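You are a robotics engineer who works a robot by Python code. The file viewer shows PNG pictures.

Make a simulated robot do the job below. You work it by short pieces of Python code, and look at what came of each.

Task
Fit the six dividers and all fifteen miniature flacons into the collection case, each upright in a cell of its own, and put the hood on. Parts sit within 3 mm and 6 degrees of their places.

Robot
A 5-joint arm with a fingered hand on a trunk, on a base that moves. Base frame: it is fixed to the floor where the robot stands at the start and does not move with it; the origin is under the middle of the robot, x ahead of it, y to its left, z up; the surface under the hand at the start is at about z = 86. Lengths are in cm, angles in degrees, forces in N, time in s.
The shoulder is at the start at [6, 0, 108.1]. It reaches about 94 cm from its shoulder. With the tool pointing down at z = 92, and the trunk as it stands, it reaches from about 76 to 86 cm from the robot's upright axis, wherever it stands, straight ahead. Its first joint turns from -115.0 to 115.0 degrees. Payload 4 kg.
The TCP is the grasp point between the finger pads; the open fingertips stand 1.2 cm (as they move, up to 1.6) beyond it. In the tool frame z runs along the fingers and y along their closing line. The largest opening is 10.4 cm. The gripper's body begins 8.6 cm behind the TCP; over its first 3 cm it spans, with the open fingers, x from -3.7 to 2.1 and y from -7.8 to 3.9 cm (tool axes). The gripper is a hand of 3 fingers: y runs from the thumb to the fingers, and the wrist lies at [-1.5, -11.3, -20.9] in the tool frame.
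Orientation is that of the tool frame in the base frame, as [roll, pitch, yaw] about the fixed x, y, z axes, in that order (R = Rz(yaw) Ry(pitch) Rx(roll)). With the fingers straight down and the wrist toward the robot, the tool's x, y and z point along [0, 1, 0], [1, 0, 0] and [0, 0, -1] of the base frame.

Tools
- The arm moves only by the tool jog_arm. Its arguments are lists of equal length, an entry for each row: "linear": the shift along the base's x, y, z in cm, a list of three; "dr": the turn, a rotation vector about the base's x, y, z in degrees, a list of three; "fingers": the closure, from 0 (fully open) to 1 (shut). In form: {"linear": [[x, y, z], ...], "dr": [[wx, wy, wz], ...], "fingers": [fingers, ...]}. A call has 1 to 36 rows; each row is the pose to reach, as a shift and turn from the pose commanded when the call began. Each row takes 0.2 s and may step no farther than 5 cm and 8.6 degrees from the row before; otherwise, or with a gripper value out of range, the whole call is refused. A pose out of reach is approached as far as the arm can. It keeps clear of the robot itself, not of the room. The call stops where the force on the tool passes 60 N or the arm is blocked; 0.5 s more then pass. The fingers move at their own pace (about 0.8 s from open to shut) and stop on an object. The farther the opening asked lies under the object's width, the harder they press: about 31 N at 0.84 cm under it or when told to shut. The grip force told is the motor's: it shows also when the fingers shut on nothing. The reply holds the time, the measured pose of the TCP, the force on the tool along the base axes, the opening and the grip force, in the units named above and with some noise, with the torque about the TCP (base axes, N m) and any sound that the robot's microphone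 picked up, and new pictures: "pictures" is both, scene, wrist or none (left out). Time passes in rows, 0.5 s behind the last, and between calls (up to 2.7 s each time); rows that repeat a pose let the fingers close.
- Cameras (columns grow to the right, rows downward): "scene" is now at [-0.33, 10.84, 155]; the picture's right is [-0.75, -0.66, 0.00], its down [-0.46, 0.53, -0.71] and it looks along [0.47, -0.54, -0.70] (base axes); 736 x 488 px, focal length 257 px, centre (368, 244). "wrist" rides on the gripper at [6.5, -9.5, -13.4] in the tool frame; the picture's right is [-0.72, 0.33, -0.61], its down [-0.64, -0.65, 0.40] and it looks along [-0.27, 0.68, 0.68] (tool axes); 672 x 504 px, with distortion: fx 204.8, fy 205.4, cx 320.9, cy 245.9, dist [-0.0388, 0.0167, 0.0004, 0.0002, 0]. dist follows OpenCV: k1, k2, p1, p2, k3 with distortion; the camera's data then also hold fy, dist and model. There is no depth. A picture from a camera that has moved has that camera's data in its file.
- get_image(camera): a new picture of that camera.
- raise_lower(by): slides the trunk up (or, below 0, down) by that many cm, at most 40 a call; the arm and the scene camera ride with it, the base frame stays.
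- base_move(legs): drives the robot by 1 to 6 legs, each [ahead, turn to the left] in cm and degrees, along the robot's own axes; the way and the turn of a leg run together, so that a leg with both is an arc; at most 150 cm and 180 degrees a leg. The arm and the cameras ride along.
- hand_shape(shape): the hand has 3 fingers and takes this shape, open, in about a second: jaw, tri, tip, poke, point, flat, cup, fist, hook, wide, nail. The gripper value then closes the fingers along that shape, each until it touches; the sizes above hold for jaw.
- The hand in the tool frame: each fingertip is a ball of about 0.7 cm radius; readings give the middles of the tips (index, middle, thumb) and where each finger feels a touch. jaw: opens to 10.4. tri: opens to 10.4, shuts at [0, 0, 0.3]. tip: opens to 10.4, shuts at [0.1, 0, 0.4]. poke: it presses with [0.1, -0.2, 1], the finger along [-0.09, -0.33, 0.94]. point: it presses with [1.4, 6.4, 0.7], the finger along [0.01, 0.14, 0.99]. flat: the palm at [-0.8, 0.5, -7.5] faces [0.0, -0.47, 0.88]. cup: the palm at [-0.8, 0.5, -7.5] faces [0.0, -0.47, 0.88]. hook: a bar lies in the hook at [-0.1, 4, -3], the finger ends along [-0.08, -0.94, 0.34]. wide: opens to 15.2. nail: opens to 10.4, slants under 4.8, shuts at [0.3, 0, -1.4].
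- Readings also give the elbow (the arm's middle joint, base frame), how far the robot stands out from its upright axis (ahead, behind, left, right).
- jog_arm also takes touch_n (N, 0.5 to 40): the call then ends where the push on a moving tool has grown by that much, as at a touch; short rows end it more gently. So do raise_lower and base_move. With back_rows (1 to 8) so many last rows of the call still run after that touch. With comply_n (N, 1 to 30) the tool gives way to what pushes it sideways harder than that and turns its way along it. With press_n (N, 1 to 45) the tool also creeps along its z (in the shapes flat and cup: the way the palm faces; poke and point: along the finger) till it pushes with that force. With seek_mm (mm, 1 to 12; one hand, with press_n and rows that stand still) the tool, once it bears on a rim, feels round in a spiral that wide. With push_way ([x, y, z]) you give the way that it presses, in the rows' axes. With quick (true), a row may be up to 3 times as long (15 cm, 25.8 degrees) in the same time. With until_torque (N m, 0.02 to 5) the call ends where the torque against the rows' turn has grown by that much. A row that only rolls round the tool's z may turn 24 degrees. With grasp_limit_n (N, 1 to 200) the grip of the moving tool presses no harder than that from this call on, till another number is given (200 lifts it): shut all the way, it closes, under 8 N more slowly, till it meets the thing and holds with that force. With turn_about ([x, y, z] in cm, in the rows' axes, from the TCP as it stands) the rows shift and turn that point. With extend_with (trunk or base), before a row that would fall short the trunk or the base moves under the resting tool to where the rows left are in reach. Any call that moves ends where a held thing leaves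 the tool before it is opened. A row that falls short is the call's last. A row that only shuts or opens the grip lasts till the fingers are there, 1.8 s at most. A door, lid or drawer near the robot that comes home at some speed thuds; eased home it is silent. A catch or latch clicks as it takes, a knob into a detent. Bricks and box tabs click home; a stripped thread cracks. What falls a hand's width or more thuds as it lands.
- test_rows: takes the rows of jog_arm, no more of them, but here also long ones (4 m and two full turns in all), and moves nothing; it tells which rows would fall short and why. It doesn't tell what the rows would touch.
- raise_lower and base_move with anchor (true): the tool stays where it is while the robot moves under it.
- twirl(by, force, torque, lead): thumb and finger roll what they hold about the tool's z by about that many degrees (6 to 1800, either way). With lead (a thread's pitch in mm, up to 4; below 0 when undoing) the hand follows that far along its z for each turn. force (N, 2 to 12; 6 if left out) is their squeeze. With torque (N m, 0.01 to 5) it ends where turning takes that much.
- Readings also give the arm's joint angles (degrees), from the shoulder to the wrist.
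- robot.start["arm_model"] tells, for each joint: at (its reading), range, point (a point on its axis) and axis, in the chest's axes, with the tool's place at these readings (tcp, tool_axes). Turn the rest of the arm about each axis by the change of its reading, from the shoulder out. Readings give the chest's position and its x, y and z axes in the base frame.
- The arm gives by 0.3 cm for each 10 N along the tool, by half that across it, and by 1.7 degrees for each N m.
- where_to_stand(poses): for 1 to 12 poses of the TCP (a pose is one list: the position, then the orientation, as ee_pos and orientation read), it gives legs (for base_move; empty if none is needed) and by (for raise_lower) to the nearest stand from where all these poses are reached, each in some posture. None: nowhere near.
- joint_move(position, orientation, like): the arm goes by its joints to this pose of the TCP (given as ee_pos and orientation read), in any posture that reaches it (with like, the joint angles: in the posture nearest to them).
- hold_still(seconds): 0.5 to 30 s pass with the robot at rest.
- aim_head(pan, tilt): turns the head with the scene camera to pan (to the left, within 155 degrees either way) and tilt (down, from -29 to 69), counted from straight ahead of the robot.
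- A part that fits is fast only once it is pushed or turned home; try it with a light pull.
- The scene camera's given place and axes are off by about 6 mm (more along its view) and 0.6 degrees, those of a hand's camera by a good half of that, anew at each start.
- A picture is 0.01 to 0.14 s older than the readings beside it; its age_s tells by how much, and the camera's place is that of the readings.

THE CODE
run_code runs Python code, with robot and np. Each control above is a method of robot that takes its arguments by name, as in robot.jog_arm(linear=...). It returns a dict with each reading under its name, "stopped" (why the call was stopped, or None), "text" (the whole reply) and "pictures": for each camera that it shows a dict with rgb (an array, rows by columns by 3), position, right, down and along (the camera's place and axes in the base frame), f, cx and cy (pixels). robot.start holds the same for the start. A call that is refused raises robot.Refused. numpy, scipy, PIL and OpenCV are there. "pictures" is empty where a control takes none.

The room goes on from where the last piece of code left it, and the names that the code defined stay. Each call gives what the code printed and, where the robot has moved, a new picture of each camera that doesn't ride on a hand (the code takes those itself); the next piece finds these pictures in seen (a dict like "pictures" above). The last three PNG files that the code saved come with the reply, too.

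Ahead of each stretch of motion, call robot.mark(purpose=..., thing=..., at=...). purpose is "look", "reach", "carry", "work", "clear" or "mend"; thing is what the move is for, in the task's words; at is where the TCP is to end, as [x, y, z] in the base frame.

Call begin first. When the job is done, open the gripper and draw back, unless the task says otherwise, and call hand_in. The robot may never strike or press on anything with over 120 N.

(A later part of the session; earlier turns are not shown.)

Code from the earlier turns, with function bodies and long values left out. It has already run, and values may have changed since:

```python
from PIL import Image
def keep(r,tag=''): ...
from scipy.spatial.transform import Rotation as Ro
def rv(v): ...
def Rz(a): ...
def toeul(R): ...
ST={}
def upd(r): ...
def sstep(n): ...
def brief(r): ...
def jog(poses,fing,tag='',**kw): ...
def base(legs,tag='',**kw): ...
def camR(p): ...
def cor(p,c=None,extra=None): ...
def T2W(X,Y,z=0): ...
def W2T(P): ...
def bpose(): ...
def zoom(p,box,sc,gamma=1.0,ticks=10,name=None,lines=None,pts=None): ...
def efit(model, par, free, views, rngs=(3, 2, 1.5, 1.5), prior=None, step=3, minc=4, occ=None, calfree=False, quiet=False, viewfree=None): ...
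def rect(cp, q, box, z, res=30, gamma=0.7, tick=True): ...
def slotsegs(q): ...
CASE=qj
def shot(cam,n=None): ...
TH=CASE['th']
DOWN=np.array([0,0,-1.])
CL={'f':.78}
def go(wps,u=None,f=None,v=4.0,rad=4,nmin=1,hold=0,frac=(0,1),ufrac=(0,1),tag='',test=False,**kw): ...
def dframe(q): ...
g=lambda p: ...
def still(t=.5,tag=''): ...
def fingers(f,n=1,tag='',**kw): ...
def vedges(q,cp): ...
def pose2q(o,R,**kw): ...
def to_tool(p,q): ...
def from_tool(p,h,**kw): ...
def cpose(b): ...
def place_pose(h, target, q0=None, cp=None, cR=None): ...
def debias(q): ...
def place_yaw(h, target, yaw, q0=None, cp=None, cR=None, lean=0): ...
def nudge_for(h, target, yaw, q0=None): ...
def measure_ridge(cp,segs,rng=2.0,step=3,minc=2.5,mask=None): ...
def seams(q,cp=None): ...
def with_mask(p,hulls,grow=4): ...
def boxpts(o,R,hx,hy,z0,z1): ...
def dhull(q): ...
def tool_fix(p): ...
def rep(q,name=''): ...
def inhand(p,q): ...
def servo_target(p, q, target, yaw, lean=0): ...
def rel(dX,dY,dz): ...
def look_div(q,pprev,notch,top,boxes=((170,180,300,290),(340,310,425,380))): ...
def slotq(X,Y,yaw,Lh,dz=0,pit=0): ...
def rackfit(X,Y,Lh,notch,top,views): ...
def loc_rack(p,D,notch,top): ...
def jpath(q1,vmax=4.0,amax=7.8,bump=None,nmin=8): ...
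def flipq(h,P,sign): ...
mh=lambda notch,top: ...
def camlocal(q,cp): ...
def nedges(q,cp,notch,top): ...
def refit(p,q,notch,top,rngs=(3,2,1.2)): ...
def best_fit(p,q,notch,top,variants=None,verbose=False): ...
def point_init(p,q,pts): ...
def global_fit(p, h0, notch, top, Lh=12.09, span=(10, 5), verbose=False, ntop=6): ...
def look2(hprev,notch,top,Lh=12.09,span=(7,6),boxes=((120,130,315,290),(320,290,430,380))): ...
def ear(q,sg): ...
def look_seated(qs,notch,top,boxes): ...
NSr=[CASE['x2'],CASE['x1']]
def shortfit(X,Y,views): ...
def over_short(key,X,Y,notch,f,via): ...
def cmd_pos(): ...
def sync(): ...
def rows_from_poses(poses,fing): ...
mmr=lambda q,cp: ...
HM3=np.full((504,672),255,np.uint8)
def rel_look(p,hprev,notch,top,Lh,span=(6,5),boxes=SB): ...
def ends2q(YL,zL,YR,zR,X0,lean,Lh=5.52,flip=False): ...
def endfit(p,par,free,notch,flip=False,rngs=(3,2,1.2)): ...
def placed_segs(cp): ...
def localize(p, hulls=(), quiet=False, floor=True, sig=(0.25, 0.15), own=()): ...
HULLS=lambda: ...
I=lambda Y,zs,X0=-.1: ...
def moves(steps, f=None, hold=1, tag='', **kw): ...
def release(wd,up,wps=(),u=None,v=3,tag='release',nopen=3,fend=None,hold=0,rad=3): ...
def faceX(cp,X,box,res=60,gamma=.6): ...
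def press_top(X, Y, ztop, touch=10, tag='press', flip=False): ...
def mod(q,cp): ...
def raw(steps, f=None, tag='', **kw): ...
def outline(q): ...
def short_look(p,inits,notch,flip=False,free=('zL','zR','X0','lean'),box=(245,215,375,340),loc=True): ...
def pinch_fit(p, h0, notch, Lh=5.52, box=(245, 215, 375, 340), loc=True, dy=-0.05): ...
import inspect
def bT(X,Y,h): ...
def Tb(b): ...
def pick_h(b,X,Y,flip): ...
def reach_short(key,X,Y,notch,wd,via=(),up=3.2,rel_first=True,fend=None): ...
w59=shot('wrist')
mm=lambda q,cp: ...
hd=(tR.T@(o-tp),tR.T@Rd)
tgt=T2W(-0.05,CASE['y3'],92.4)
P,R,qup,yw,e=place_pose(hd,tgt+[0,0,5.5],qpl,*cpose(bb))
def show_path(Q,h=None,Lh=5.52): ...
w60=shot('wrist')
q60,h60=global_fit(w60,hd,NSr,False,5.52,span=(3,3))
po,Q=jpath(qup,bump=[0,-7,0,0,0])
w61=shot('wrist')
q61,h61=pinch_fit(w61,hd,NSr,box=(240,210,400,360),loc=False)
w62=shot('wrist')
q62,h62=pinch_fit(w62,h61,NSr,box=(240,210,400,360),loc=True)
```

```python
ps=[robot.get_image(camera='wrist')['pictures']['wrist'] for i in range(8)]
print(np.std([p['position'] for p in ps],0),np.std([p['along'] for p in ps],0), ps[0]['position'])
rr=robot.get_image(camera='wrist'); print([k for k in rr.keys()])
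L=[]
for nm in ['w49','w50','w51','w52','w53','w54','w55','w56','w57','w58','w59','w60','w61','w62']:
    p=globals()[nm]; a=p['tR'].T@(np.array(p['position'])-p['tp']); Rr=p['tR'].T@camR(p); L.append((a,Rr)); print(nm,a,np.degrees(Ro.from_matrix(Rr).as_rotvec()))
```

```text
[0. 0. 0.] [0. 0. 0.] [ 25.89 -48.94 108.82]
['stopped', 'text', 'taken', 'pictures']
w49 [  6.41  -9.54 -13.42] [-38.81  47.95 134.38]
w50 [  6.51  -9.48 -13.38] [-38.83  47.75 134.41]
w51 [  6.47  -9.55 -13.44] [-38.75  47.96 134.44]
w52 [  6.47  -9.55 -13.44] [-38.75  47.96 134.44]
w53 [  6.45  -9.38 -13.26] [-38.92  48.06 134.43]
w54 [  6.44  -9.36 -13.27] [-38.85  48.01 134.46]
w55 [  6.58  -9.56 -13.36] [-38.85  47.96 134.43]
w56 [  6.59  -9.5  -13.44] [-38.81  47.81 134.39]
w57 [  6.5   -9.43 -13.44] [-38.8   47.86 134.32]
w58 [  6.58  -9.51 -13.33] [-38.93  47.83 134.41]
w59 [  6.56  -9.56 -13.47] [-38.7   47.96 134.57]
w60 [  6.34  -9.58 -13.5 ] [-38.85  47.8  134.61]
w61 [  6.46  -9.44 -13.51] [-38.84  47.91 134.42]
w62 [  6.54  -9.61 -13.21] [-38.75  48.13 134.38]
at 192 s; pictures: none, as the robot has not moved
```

```python
CA=np.mean([a for a,R in L],0); CR=Ro.from_matrix([R for a,R in L]).mean().as_matrix(); print(CA)
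def tie(p):
    p['tR']=camR(p)@CR.T; p['tp']=np.array(p['position'])-p['tR']@CA; return p
_shot0=shot
def shot(cam,n=None):
    p=_shot0(cam,n)
    return tie(p) if cam=='wrist' else p
def hand_fit(p,h0,notch,Lh=5.52,box=(240,210,400,360),loc=True,piny=-.05,span=(0,-2,2),show=True,prior=dict(a=4,b=4,c=3,lb=.05)):
    tp,tR=p['tp'],p['tR']; q0=pose2q(tp+tR@h0[0],tR@h0[1],Lh=Lh,H=2.5,ear=.44)
    if loc: localize(p,[dhull(q0)])
    elif 'extra' not in p: p['extra']=np.zeros(6)
    tp,tR=tool_fix(p); cp=cor(p); pin=np.array([0,piny,.35])
    pw=tp+tR@pin; R0=tR@h0[1]; o0=tp+tR@h0[0]; l0=R0.T@(o0-pw)
    def mk_(q):
        R=R0@rv([0,0,q['a']])@rv([0,q['b'],0])@rv([q['c'],0,0]); return pose2q(pw+R@[q['la'],q['lb'],q['lc']],R,Lh=Lh,H=2.5,ear=.44)
    res=[]
    for a in span:
      for b in span:
        for dx,dz in ((0,0),(.15,0),(-.15,0),(0,.2),(0,-.2)):
            par=dict(a=a,b=b,c=0,la=l0[0]+dx,lb=0,lc=l0[2]+dz); ref=mk_(par)
            mod=lambda q,cp:mh(notch,False)(dict(mk_(q),_ref=ref),cp)
            o=efit(mod,par,list(par),[p],rngs=(2,1.3,1.2),step=1.5,prior=prior,quiet=True)
            m=efit.last['ms'][0]; e=efit.last['res'][0]; S=mod(o,cp); q_=mk_(o); R=dframe(q_)[1]
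            al=np.array([abs((s[1]-s[0])@R[:,0])>.3 for s in S])[m['i']]
            res.append((np.sum(np.exp(-.5*(e/.35)**2)*np.where(al,.4,1.5)*np.minimum(1,m['c']/30)),q_))
    res.sort(key=lambda t:-t[0])
    for s_,q_ in res[:7:3]: rep(q_,'score %.0f'%s_)
    q=res[0][1]; h=inhand(p,q)[0]; print('in hand',h[0],toeul(h[1]))
    if show: zoom(cp,box,6,.7,20,'a.png',lines=mh(notch,False)(q,cp)+[s+((255,0,255),) for s in slotsegs(CASE)])
    return q,h
for p in (w59,w60,w61,w62): tie(p)
w59['extra']=np.zeros(6); w60['extra']=np.zeros(6)
_,h60=hand_fit(w60,hd,NSr,loc=False)
_,h61=hand_fit(w61,h60,NSr,loc=False)
q62,h62=hand_fit(w62,h61,NSr)
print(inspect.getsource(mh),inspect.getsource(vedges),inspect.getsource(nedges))
```

```text
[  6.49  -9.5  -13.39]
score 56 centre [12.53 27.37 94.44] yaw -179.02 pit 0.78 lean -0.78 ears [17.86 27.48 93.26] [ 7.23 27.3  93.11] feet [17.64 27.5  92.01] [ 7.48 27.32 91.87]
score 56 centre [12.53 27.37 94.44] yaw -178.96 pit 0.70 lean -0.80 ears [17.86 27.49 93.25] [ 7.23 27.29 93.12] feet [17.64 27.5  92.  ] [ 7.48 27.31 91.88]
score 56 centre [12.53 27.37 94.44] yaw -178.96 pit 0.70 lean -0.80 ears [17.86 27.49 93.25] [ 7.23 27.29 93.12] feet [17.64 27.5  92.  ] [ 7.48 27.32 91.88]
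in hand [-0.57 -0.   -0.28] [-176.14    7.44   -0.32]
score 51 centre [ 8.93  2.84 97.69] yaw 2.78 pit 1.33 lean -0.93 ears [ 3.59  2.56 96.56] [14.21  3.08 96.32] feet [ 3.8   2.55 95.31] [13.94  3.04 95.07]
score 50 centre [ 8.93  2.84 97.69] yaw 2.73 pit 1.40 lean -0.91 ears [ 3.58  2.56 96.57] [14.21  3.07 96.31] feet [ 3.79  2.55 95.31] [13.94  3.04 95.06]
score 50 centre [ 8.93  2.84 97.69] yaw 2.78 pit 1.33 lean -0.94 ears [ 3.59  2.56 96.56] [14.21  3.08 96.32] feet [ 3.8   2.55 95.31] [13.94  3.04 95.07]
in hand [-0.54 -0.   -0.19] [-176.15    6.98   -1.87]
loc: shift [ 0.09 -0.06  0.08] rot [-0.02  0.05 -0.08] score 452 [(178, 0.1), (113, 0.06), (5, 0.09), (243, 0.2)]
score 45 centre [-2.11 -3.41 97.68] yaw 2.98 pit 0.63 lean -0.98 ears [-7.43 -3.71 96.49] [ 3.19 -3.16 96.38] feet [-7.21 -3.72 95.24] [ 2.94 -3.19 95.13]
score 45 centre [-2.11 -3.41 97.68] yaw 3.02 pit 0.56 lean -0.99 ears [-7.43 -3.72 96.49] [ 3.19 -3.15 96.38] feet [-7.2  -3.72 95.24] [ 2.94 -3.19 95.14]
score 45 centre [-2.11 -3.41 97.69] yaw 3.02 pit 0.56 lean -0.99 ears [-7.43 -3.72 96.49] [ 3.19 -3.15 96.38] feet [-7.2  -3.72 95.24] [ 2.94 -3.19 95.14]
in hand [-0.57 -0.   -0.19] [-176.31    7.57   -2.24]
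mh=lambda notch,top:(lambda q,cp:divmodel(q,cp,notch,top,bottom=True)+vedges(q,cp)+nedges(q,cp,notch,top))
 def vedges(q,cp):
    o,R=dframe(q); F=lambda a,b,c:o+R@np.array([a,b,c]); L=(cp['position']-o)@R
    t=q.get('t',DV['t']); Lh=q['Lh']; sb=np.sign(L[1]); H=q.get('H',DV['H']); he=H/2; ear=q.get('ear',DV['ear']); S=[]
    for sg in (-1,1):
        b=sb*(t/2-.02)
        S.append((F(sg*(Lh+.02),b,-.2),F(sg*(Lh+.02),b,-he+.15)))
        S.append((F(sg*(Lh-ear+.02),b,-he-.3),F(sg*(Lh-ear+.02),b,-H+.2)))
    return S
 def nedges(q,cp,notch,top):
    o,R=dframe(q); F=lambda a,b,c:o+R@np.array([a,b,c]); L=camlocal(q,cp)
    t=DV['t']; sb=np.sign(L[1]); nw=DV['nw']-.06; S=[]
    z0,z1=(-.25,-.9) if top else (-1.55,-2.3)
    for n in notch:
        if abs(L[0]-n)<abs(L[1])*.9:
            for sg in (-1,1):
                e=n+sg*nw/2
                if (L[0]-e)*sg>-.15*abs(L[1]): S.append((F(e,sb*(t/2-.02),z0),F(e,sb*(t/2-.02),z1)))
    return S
at 192 s; pictures: a.png
```

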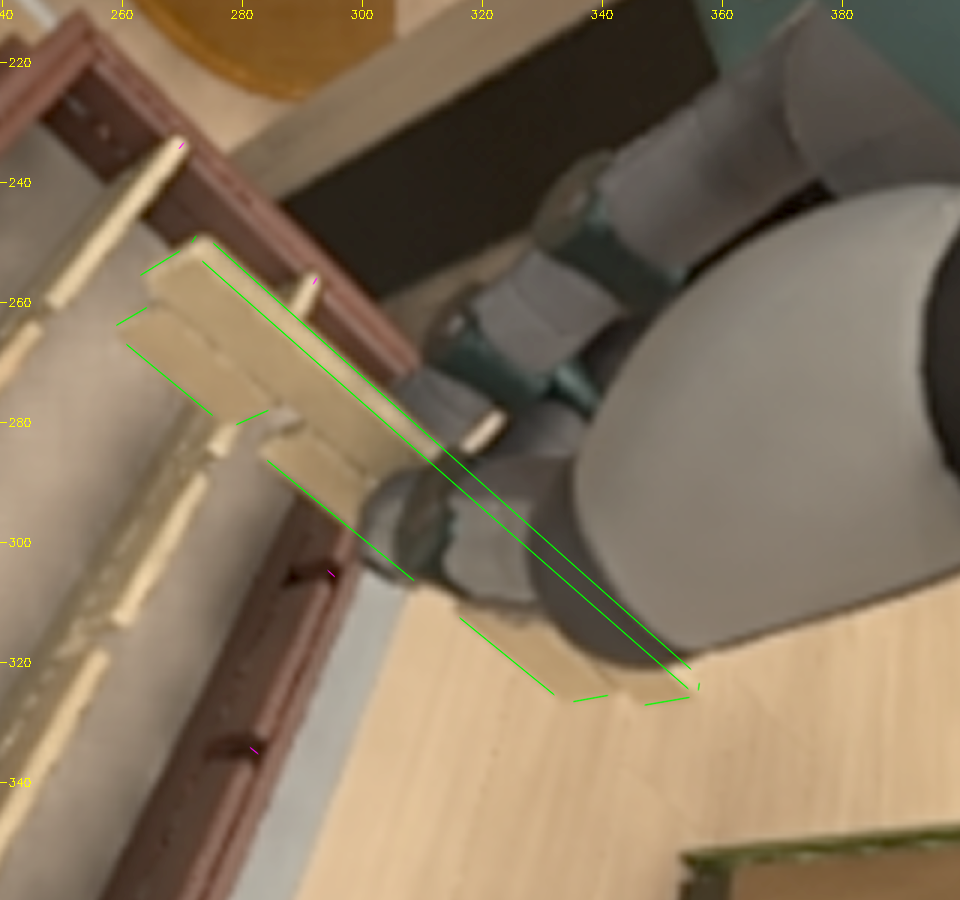

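```python
def aim_plate(p,h,X,Y,z,yaw=0,lean=0):
    # reading-frame TCP pose that puts the held plate there, using the picture's correction
    tp,tR=tool_fix(p); dp=tp-p['tp']; M=tR@p['tR'].T; dyaw=np.degrees(Ro.from_matrix(M).as_rotvec())[2]
    P,R,q,o,e=place_yaw(h,T2W(X,Y,z)-dp,TH+yaw-dyaw,ST['q'],lean=lean); print('aim',W2T(P),q,'pit %.2f e %.3f'%(o['pit'],e)); return P,R
hm=(np.mean([h61[0],h62[0]],0),Ro.from_matrix([h61[1],h62[1]]).mean().as_matrix())
P,R=aim_plate(w62,hm,0.0,CASE['y3'],92.45)
robot.mark(purpose='carry',thing='short divider',at=P.round(1).tolist())
r=go([P+[0,0,2],P],R.T@DOWN,v=1.8,rad=2,hold=2,tag='above y3')
w63=shot('wrist'); w63['mask']=HM3
q63,h63=hand_fit(w63,hm,NSr,span=(0,-1.5,1.5))
```

```text
aim [ 0.46 -2.33 92.1 ] [-49.62  55.41  62.42 103.75 169.24] pit -0.04 e 0.002
STOP: None time_s 193.1 | ee_pos [18.75, -57.57, 91.97] | orientation [175.9, 7.1, -9.2] | wrist_force [0.1, 0.7, 0.6] | ft_torque [0.01, 0.0, 0.01] | width 0.01 | grip_force 8.4 | joint angles [-49.7, 55.7, 0.0, 62.1, 0.0, 103.8, 169.2] | robot x, y, heading [-2.25, -108.01, 23.0] | chest position [-2.62, -107.9, 109.27]
  >> mean force: [0.16, -0.16, 0.1]
  >> touch: [[0.64, 0.15, 0.51], [-1.08, 0.14, 0.37], [0.09, -0.32, 0.32]]
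  >> joints allow a turn about the tool's z of: [0.0, 0.0]
   err [-0.02  0.21 -0.13] [-0.04  0.02  0.08]
loc: shift [ 0.04 -0.07 -0.11] rot [ 0.03  0.04 -0.06] score 342 [(139, 0.24), (101, 0.08), (3, 0.88), (212, 0.25)]
score 50 centre [-0.19 -2.29 92.07] yaw 0.35 pit -0.26 lean -0.29 ears [-5.51 -2.33 90.8 ] [ 5.13 -2.26 90.85] feet [-5.26 -2.33 89.55] [ 4.9  -2.27 89.6 ]
score 50 centre [-0.19 -2.29 92.08] yaw 0.38 pit -0.29 lean -0.30 ears [-5.51 -2.33 90.8 ] [ 5.13 -2.26 90.85] feet [-5.26 -2.34 89.55] [ 4.9  -2.27 89.6 ]
score 50 centre [-0.19 -2.29 92.08] yaw 0.36 pit -0.26 lean -0.29 ears [-5.51 -2.33 90.8 ] [ 5.13 -2.26 90.85] feet [-5.26 -2.33 89.55] [ 4.9  -2.27 89.6 ]
in hand [-0.59  0.01 -0.15] [-176.42    7.65   -2.29]
at 193 s; pictures: scene, a.png
```

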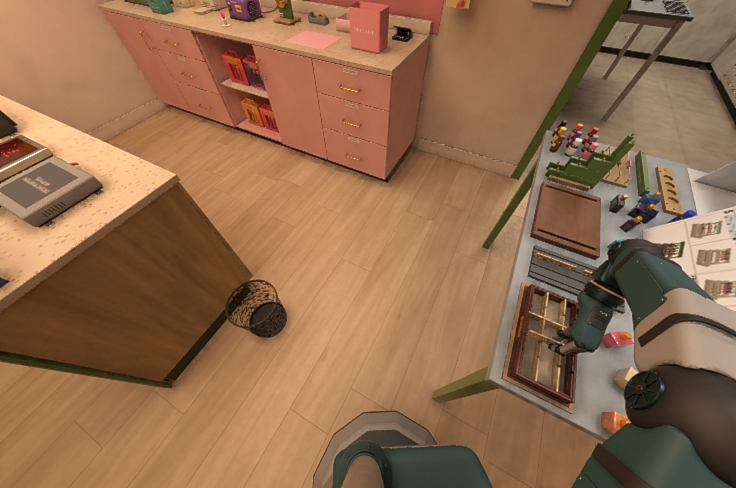

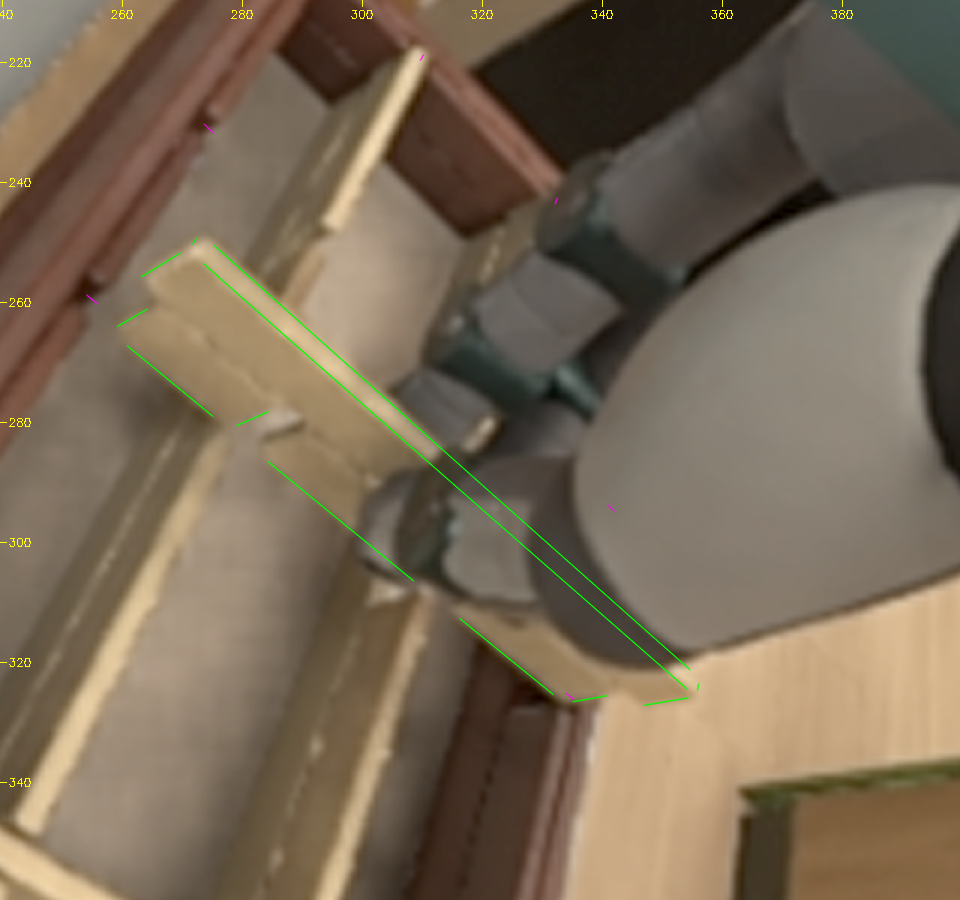

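```python
c=cor(w63); terms,SS,ms=localize.last
Ls=[s[:2]+((0,255,0),) for s in SS[0]]+[s[:2]+((0,255,255),) for s in SS[1]]+[s[:2]+((255,0,255),) for s in SS[2]]+[s[:2]+((255,255,0),) for s in SS[3]]
zoom(c,(100,180,400,480),3.5,.7,20,'a.png',lines=Ls)
Image.fromarray(rect(c,CASE,(-7,7,-9,6),89.56,res=65,gamma=.6)).save('b.png')
```

```text
at 193 s; pictures: a.png, b.png
```

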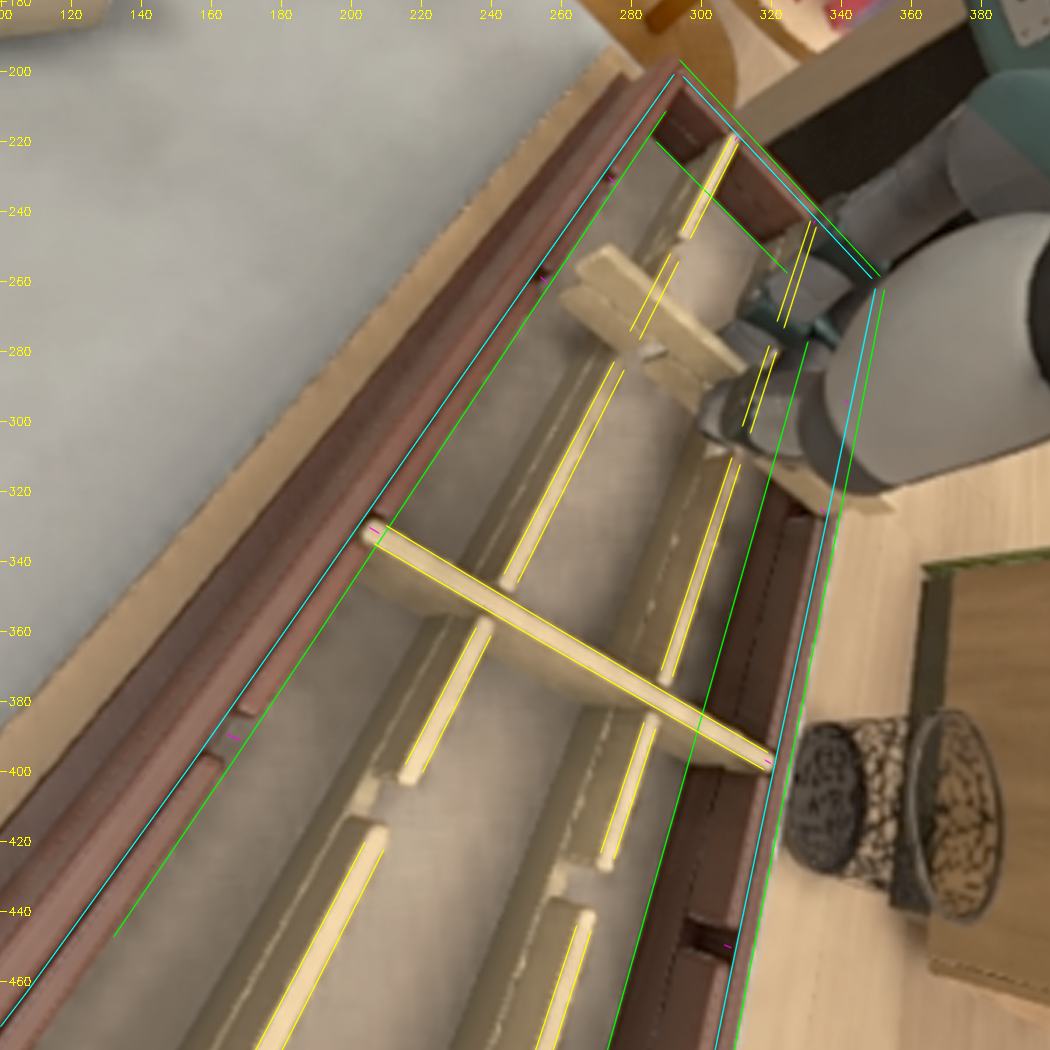

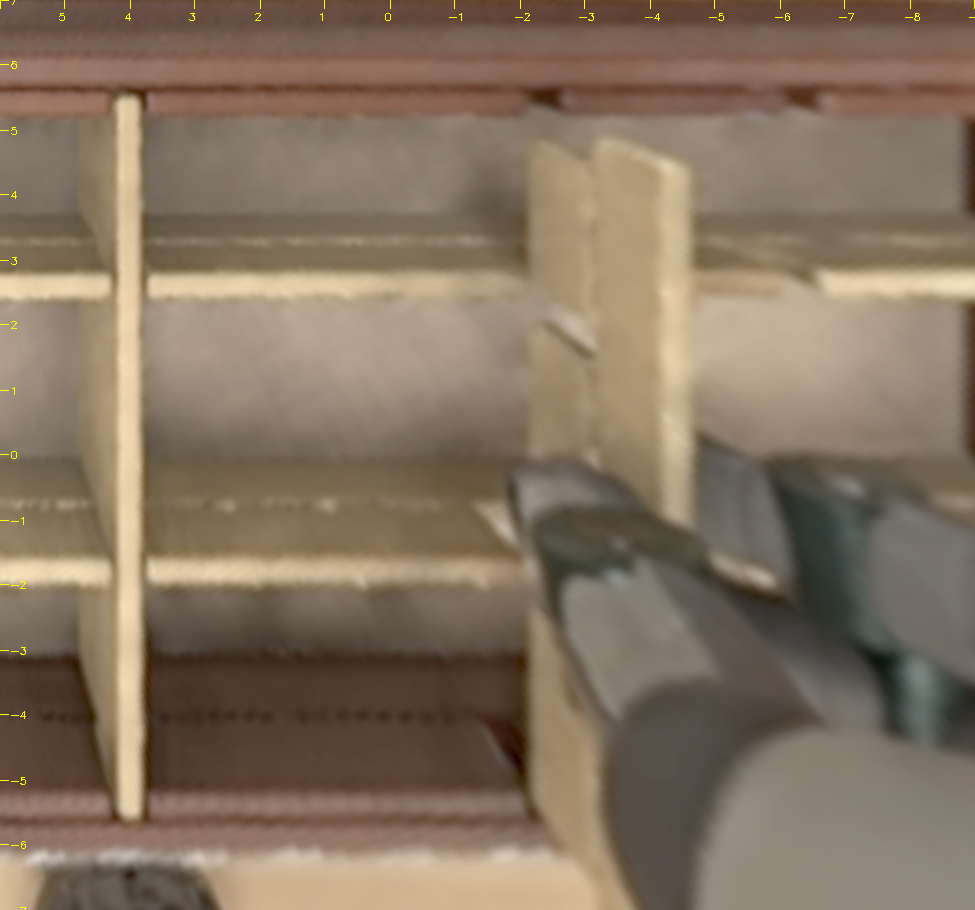

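```python
robot.mark(purpose='work',thing='short divider, into its slots',at=T2W(.55,-2.35,89.4).round(1).tolist())
dx,dy=0.17,-0.05
r=raw([(dx*.6,dy*.6,0.02),(dx,dy,-0.08)]+[(dx,dy,-z) for z in (0.3,0.58,0.86,1.1,1.28,1.4,1.45,1.45,1.45)],tag='d ears',touch_n=2.5)
w64=shot('wrist'); w64['mask']=HM3
q64,h64=hand_fit(w64,h63,NSr,span=(0,-1.5,1.5))
```

```text
STOP: stopped in row 7: the force on the tool changed by as much as was asked; the commanded pose now lies on the row's line, as far along as the tool got time_s 195.0 | ee_pos [18.83, -57.84, 91.11] | orientation [175.9, 7.1, -9.2] | wrist_force [0.3, -0.1, -0.8] | ft_torque [-0.03, -0.02, -0.01] | width 0.01 | grip_force 7.8 | joint angles [-49.5, 56.0, 0.0, 62.7, 0.0, 102.9, 169.1] | robot x, y, heading [-2.25, -108.01, 23.0] | chest position [-2.62, -107.89, 109.27]
  >> touch: [[0.63, -0.01, 0.43], [-1.05, 0.15, 0.25], [0.14, -0.31, 0.32]]
  >> joints allow a turn about the tool's z of: [0.0, 0.0]
  >> stopped in row 7: the force on the tool changed by as much as was asked; the commanded pose now lies on the row's line, as far along as the tool got
loc: shift [ 0.09  0.01 -0.15] rot [ 0.07  0.11 -0.19] score 294 [(128, 0.18), (95, 0.09), (3, 0.4), (202, 0.27)]
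score 50 centre [-0.09 -2.45 91.34] yaw -1.58 pit -3.73 lean 0.40 ears [-5.31 -2.3  89.75] [ 5.3  -2.59 90.44] feet [-4.99 -2.3  88.52] [ 5.14 -2.58 89.18]
score 47 centre [-0.1  -2.45 91.34] yaw -1.55 pit -3.75 lean 0.43 ears [-5.32 -2.3  89.75] [ 5.29 -2.59 90.44] feet [-5.   -2.3  88.52] [ 5.14 -2.57 89.18]
score 47 centre [-0.26 -2.47 91.32] yaw -0.78 pit -4.48 lean 0.37 ears [-5.46 -2.39 89.66] [ 5.15 -2.53 90.49] feet [-5.12 -2.38 88.43] [ 5.   -2.52 89.22]
in hand [-0.6  -0.01 -0.17] [-175.55   11.13   -0.21]
at 195 s; pictures: scene, a.png
```

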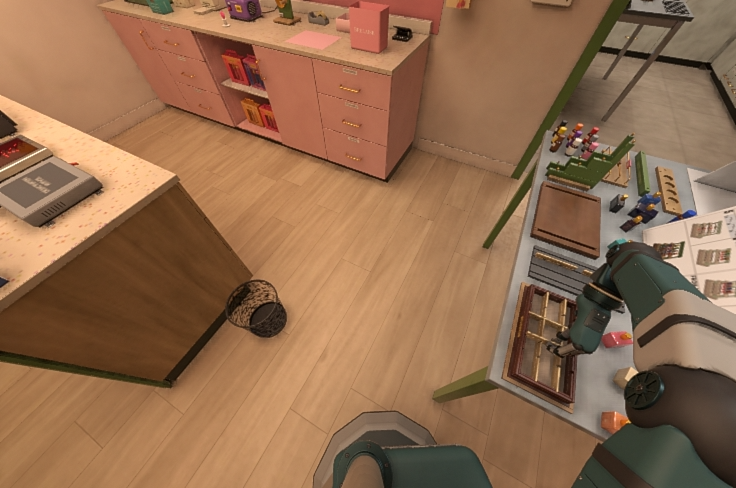

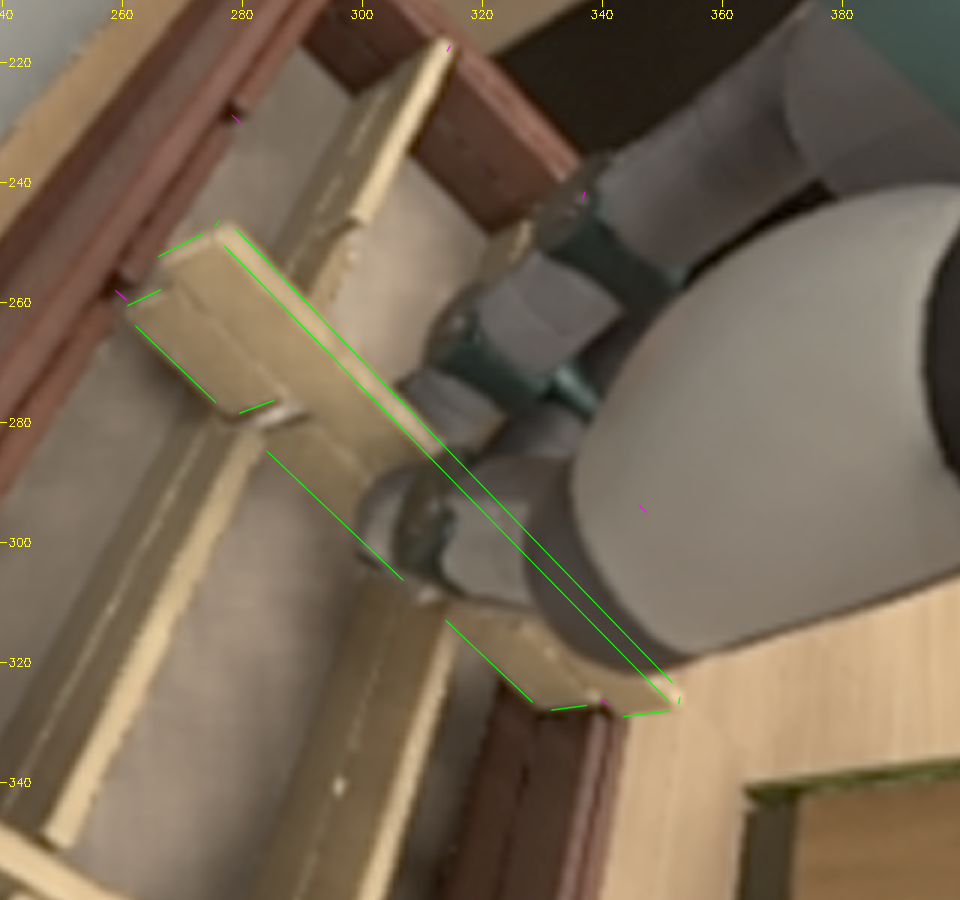

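```python
zoom(w64,(245,230,365,340),8,.6,10,'a.png')
s64=shot('scene',8)
zoom(s64,(510,300,600,385),10,.7,10,'s.png')
Image.fromarray(rect(cor(w64),CASE,(-7,7,-7,2),89.56,res=70,gamma=.6)).save('b.png')
print(W2T(cor(w64)['position']),W2T(cor(s64)['position']))
```

```text
[  9.16   7.64 103.3 ] [-31.36 -36.16 154.71]
at 195 s; pictures: a.png, s.png, b.png
```

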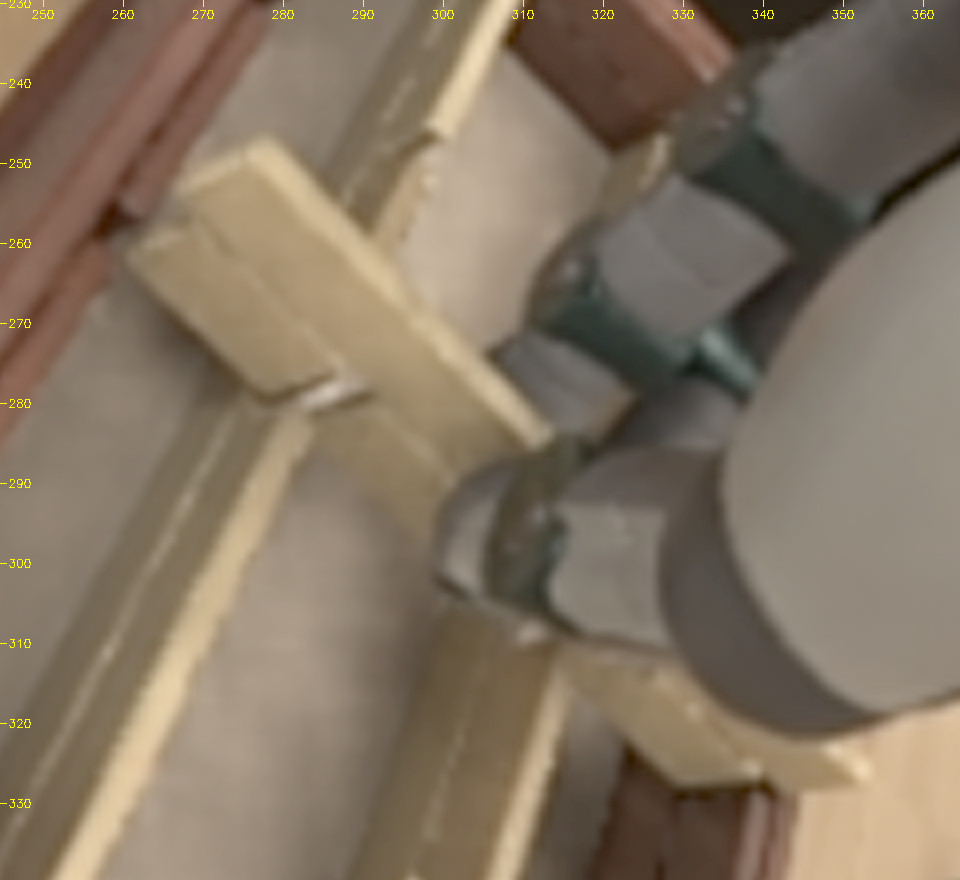

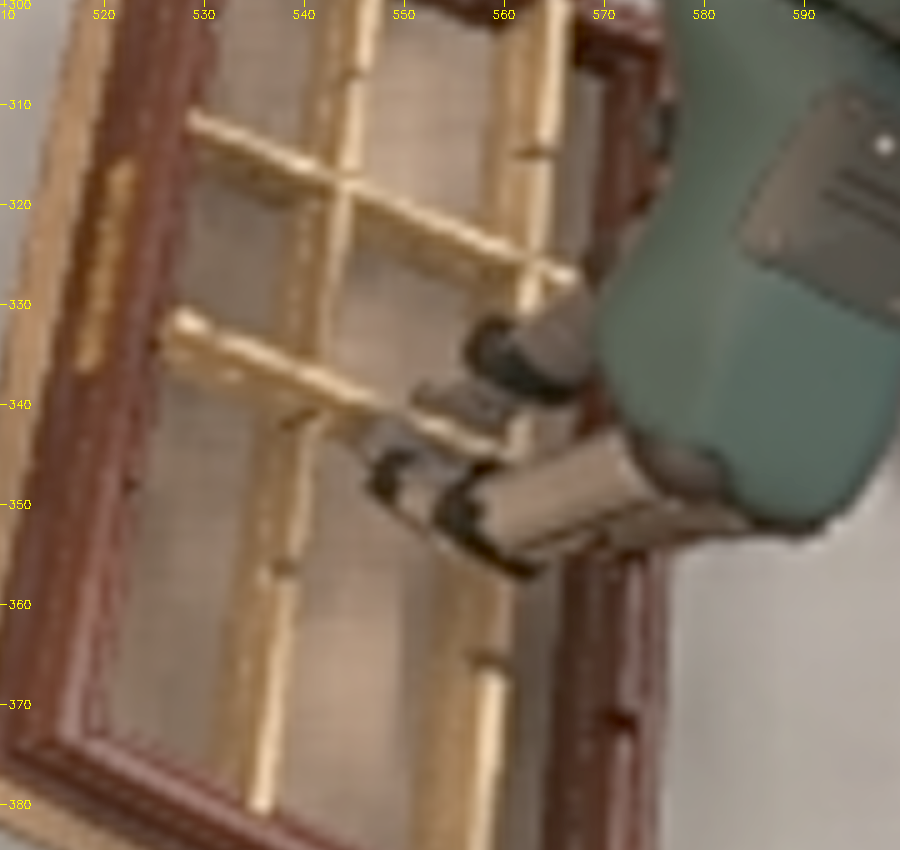

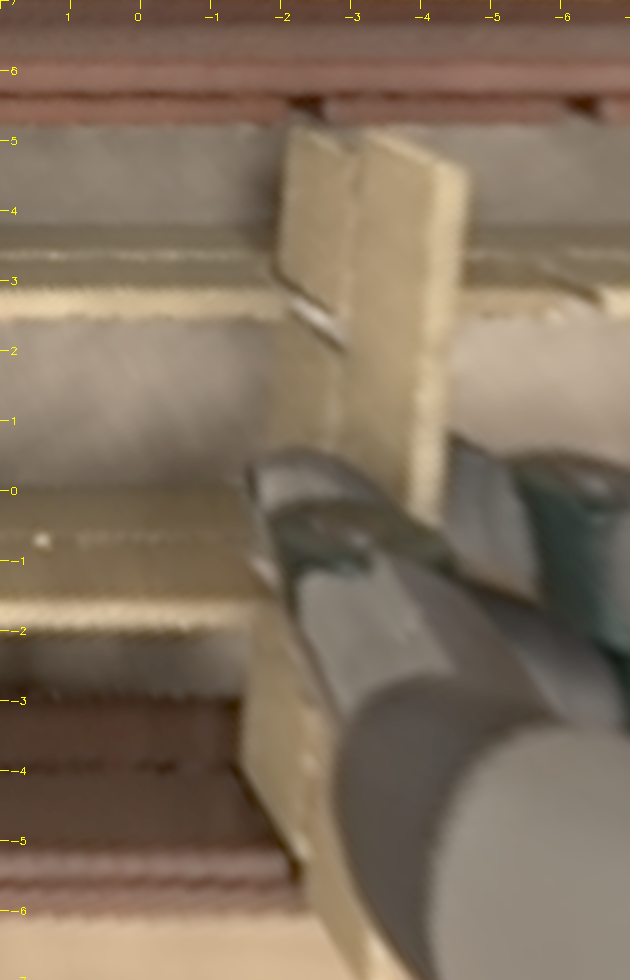

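```python
robot.mark(purpose='mend',thing='short divider, levelled on the rim',at=T2W(.55,-2.45,90.6).round(1).tolist())
dy=-0.11
r=raw([(0,dy*.7,0.0),(0,dy,-0.04)]+[(0,dy,-z) for z in (0.14,0.26,0.38,0.47,0.5,0.5,0.5)],tag='d level',touch_n=3)
print(Rz(-TH)@np.array(r.get('mean force',r['wrist_force'])))
w65=shot('wrist'); w65['mask']=HM3
q65,h65=hand_fit(w65,h63,NSr,span=(0,-2,2,-4))
Image.fromarray(rect(cor(w65),CASE,(-7,7,-7,2),89.56,res=70,gamma=.6)).save('b.png')
```

```text
STOP: None time_s 197.0 | ee_pos [18.96, -57.99, 90.85] | orientation [175.9, 7.2, -9.4] | wrist_force [-2.6, -1.0, 0.8] | ft_torque [0.0, 0.02, 0.02] | width 0.01 | grip_force 7.7 | joint angles [-49.4, 56.2, 0.0, 63.1, 0.0, 102.3, 168.9] | robot x, y, heading [-2.25, -108.01, 23.0] | chest position [-2.63, -107.9, 109.27]
  >> mean force: [-1.24, 0.87, -0.33]
  >> touch: [[0.58, 0.14, 0.32], [-1.17, 0.24, 0.28], [0.18, -0.29, 0.32]]
  >> joints allow a turn about the tool's z of: [0.0, 0.0]
[-1.33  0.72 -0.33]
loc: shift [ 0.05 -0.09 -0.16] rot [-0.08  0.12 -0.09] score 280 [(128, 0.24), (93, 0.08), (3, 0.45), (190, 0.28)]
score 51 centre [ 0.   -2.53 90.95] yaw -1.58 pit -1.17 lean 0.71 ears [-5.29 -2.36 89.59] [ 5.35 -2.66 89.81] feet [-5.02 -2.36 88.35] [ 5.13 -2.64 88.55]
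score 51 centre [ 0.   -2.52 90.95] yaw -1.52 pit -1.25 lean 0.69 ears [-5.28 -2.37 89.59] [ 5.35 -2.65 89.82] feet [-5.02 -2.36 88.34] [ 5.14 -2.63 88.56]
score 51 centre [ 0.01 -2.52 90.96] yaw -1.46 pit -1.32 lean 0.66 ears [-5.28 -2.37 89.58] [ 5.35 -2.64 89.83] feet [-5.01 -2.36 88.34] [ 5.14 -2.62 88.57]
in hand [-0.61  0.   -0.18] [-175.2     8.77   -0.37]
at 197 s; pictures: scene, a.png, b.png
```

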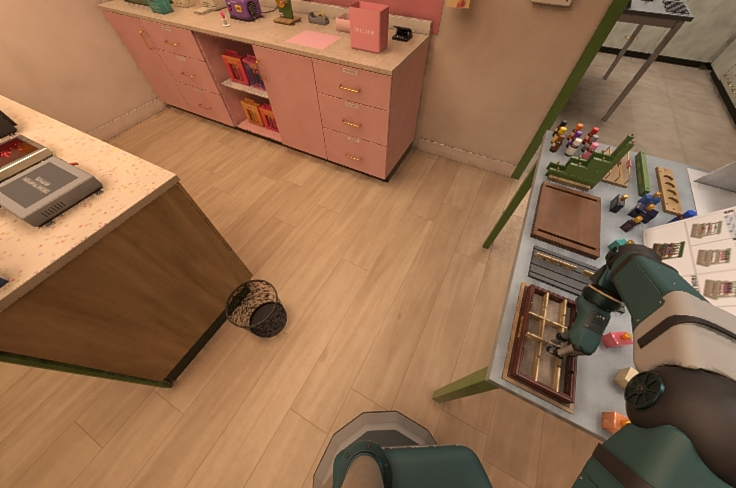

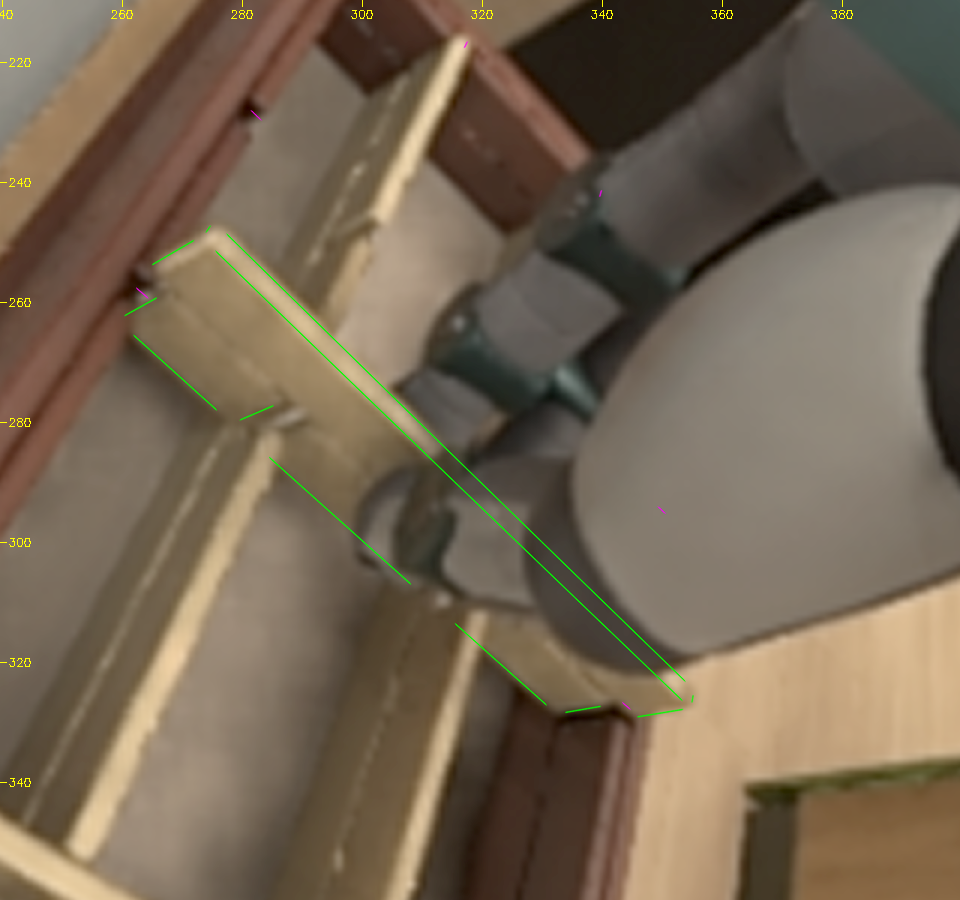

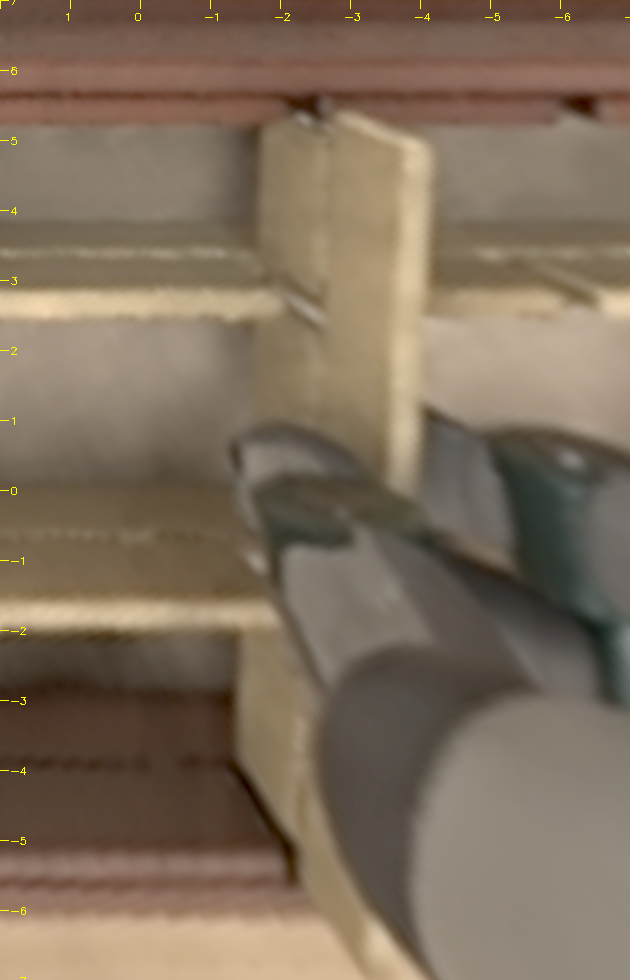

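```python
def shift_plate(p,q,h,X,Y,z,yaw=0,n=4,extra_dz=(),hold=2,tag='',**kw):
    # relative move from the commanded pose: measured plate pose q -> wanted pose
    P,R=aim_plate(p,h,X,Y,z,yaw,lean=q['lean']*0)
    dP=P-p['tp']; dr=np.degrees(Ro.from_matrix(R@p['tR'].T).as_rotvec()); print('shift',Rz(-TH)@dP,'turn',Rz(-TH)@dr)
    t=sstep(n); lin=[(dP*k) for k in t]+[dP+[0,0,-e] for e in extra_dz]; lin+=[lin[-1]]*hold
    rot=[dr*k for k in t]; rot+=[dr]*(len(lin)-n)
    if kw.pop('test',False): return
    r=robot.jog_arm(linear=[l.round(3).tolist() for l in lin],dr=[x.round(3).tolist() for x in rot],fingers=[CL['f']]*len(lin),**kw); upd(r); keep(r,tag); brief(r)
    print('force',Rz(-TH)@np.array(r.get('mean force',r['wrist_force']))); return r
shift_plate(w65,q65,h65,-0.04,-2.31,90.82,test=True)
```

```text
aim [ 0.54 -2.24 90.67] [-49.3   57.77  60.79 104.13 166.67] pit 0.27 e 0.000
shift [-0.05  0.23 -0.14] turn [-0.77  1.57  1.57]
at 197 s; pictures: none, as the robot has not moved
```

```python
robot.mark(purpose='work',thing='short divider, into its slots',at=T2W(.55,-2.3,89.4).round(1).tolist())
r=shift_plate(w65,q65,h65,-0.04,-2.31,90.86,n=4,extra_dz=(0.07,0.15,0.22),tag='d square',touch_n=3.5)
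w66=shot('wrist'); w66['mask']=HM3
q66,h66=hand_fit(w66,h65,NSr,span=(0,-1.5,1.5))
Image.fromarray(rect(cor(w66),CASE,(-7,7,-7,2),89.56,res=70,gamma=.6)).save('b.png')
```

```text
aim [ 0.54 -2.24 90.71] [-49.3   57.73  60.78 104.17 166.67] pit 0.27 e 0.000
shift [-0.05  0.23 -0.1 ] turn [-0.77  1.57  1.57]
STOP: None time_s 199.7 | ee_pos [19.02, -57.77, 90.55] | orientation [174.9, 8.8, -8.1] | wrist_force [-1.7, -0.3, 0.2] | ft_torque [-0.01, 0.01, -0.02] | width 0.01 | grip_force 7.9 | joint angles [-49.2, 57.8, 0.0, 61.0, 0.0, 103.9, 167.0] | robot x, y, heading [-2.26, -108.01, 23.0] | chest position [-2.63, -107.9, 109.27]
  >> mean force: [-0.02, -0.04, 0.02]
  >> touch: [[0.68, 0.07, 0.36], [-1.09, 0.19, 0.32], [0.07, -0.32, 0.36]]
  >> joints allow a turn about the tool's z of: [0.0, 0.0]
force [-0.02 -0.04  0.02]
loc: shift [-0.07 -0.18 -0.11] rot [-0.02  0.04 -0.22] score 290 [(127, 0.24), (91, 0.09), (3, 0.46), (212, 0.31)]
score 49 centre [-0.03 -2.4  90.6 ] yaw 0.07 pit -1.25 lean -0.16 ears [-5.32 -2.41 89.23] [ 5.32 -2.39 89.46] feet [-5.05 -2.41 87.99] [ 5.1  -2.4  88.21]
score 48 centre [-0.03 -2.39 90.6 ] yaw 0.12 pit -1.32 lean -0.17 ears [-5.32 -2.41 89.23] [ 5.32 -2.38 89.47] feet [-5.05 -2.41 87.98] [ 5.11 -2.39 88.21]
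score 48 centre [-0.03 -2.39 90.6 ] yaw 0.12 pit -1.32 lean -0.17 ears [-5.32 -2.41 89.22] [ 5.32 -2.38 89.47] feet [-5.05 -2.41 87.98] [ 5.11 -2.39 88.21]
in hand [-0.62  0.   -0.14] [-175.34   10.22   -0.62]
at 200 s; pictures: scene, a.png, b.png
```

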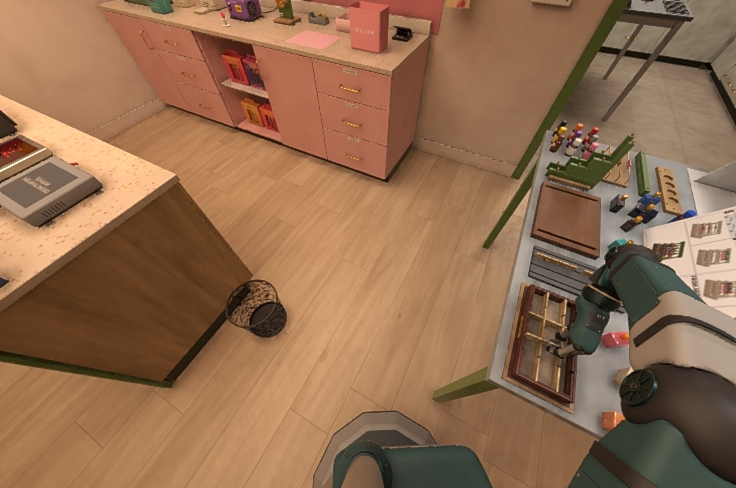

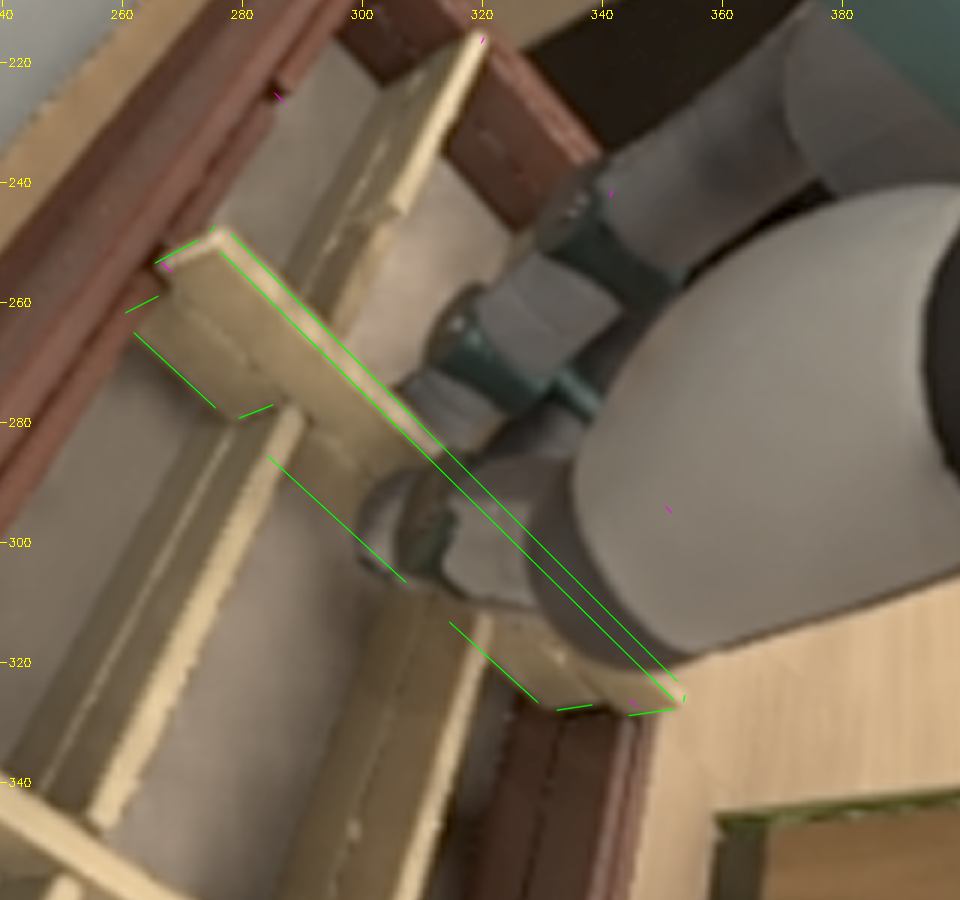

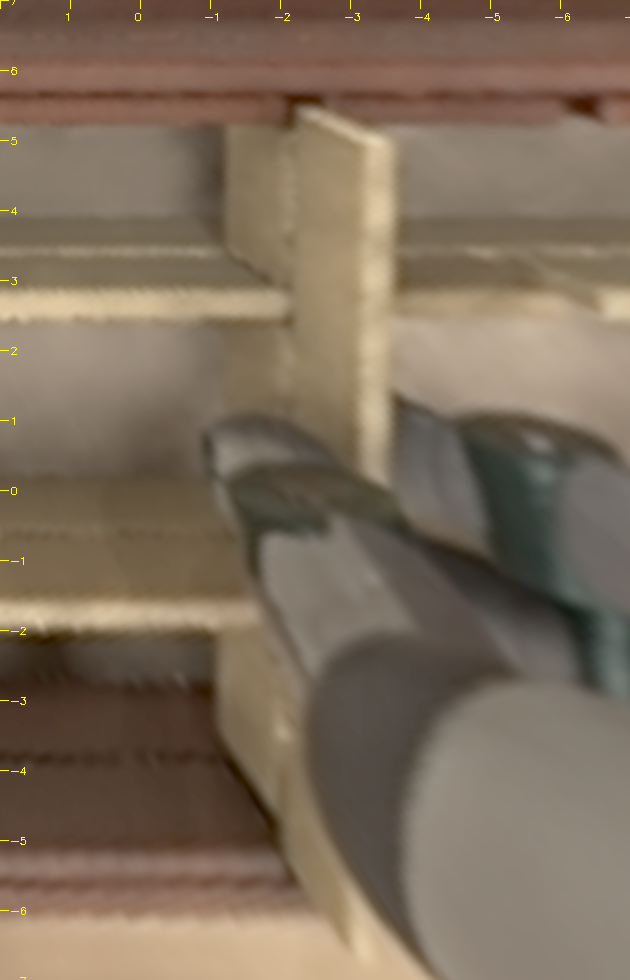

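```python
dx,dy=-0.09,0.03
r=raw([(dx*.7,dy,0.0),(dx,dy,-0.02)]+[(dx,dy,-z) for z in (0.1,0.2,0.28,0.3,0.3,0.3)],tag='d in',touch_n=3)
print(Rz(-TH)@np.array(r.get('mean force',r['wrist_force'])))
w67=shot('wrist'); w67['mask']=HM3
q67,h67=hand_fit(w67,h66,NSr,span=(0,-1.5,1.5))
```

```text
STOP: stopped in row 5: the force on the tool changed by as much as was asked; the commanded pose now lies on the row's line, as far along as the tool got time_s 201.2 | ee_pos [18.81, -57.71, 90.41] | orientation [175.0, 8.5, -8.0] | wrist_force [1.1, -0.8, 1.1] | ft_torque [-0.02, -0.05, 0.0] | width 0.01 | grip_force 7.8 | joint angles [-49.5, 58.0, 0.0, 60.6, 0.0, 104.1, 167.2] | robot x, y, heading [-2.25, -108.01, 23.0] | chest position [-2.61, -107.92, 109.27]
  >> touch: [[0.65, 0.11, 0.41], [-0.96, 0.19, 0.36], [0.09, -0.27, 0.28]]
  >> joints allow a turn about the tool's z of: [0.0, 0.0]
  >> stopped in row 5: the force on the tool changed by as much as was asked; the commanded pose now lies on the row's line, as far along as the tool got
[ 1.19 -0.66  1.1 ]
loc: shift [ 0.06 -0.26  0.01] rot [ 0.01  0.02 -0.07] score 332 [(122, 0.2), (91, 0.09), (3, 0.55), (213, 0.22)]
score 48 centre [-0.06 -2.33 90.61] yaw 0.84 pit -2.30 lean -0.50 ears [-5.33 -2.41 89.14] [ 5.3  -2.26 89.57] feet [-5.04 -2.42 87.91] [ 5.11 -2.27 88.31]
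score 47 centre [-0.06 -2.33 90.61] yaw 0.81 pit -2.24 lean -0.50 ears [-5.33 -2.41 89.15] [ 5.3  -2.26 89.57] feet [-5.04 -2.42 87.91] [ 5.11 -2.28 88.31]
score 47 centre [-0.06 -2.33 90.61] yaw 0.76 pit -2.15 lean -0.46 ears [-5.33 -2.41 89.16] [ 5.3  -2.27 89.56] feet [-5.04 -2.41 87.92] [ 5.11 -2.28 88.3 ]
in hand [-0.6   0.   -0.17] [-175.76   11.22   -1.2 ]
at 201 s; pictures: scene, a.png
```

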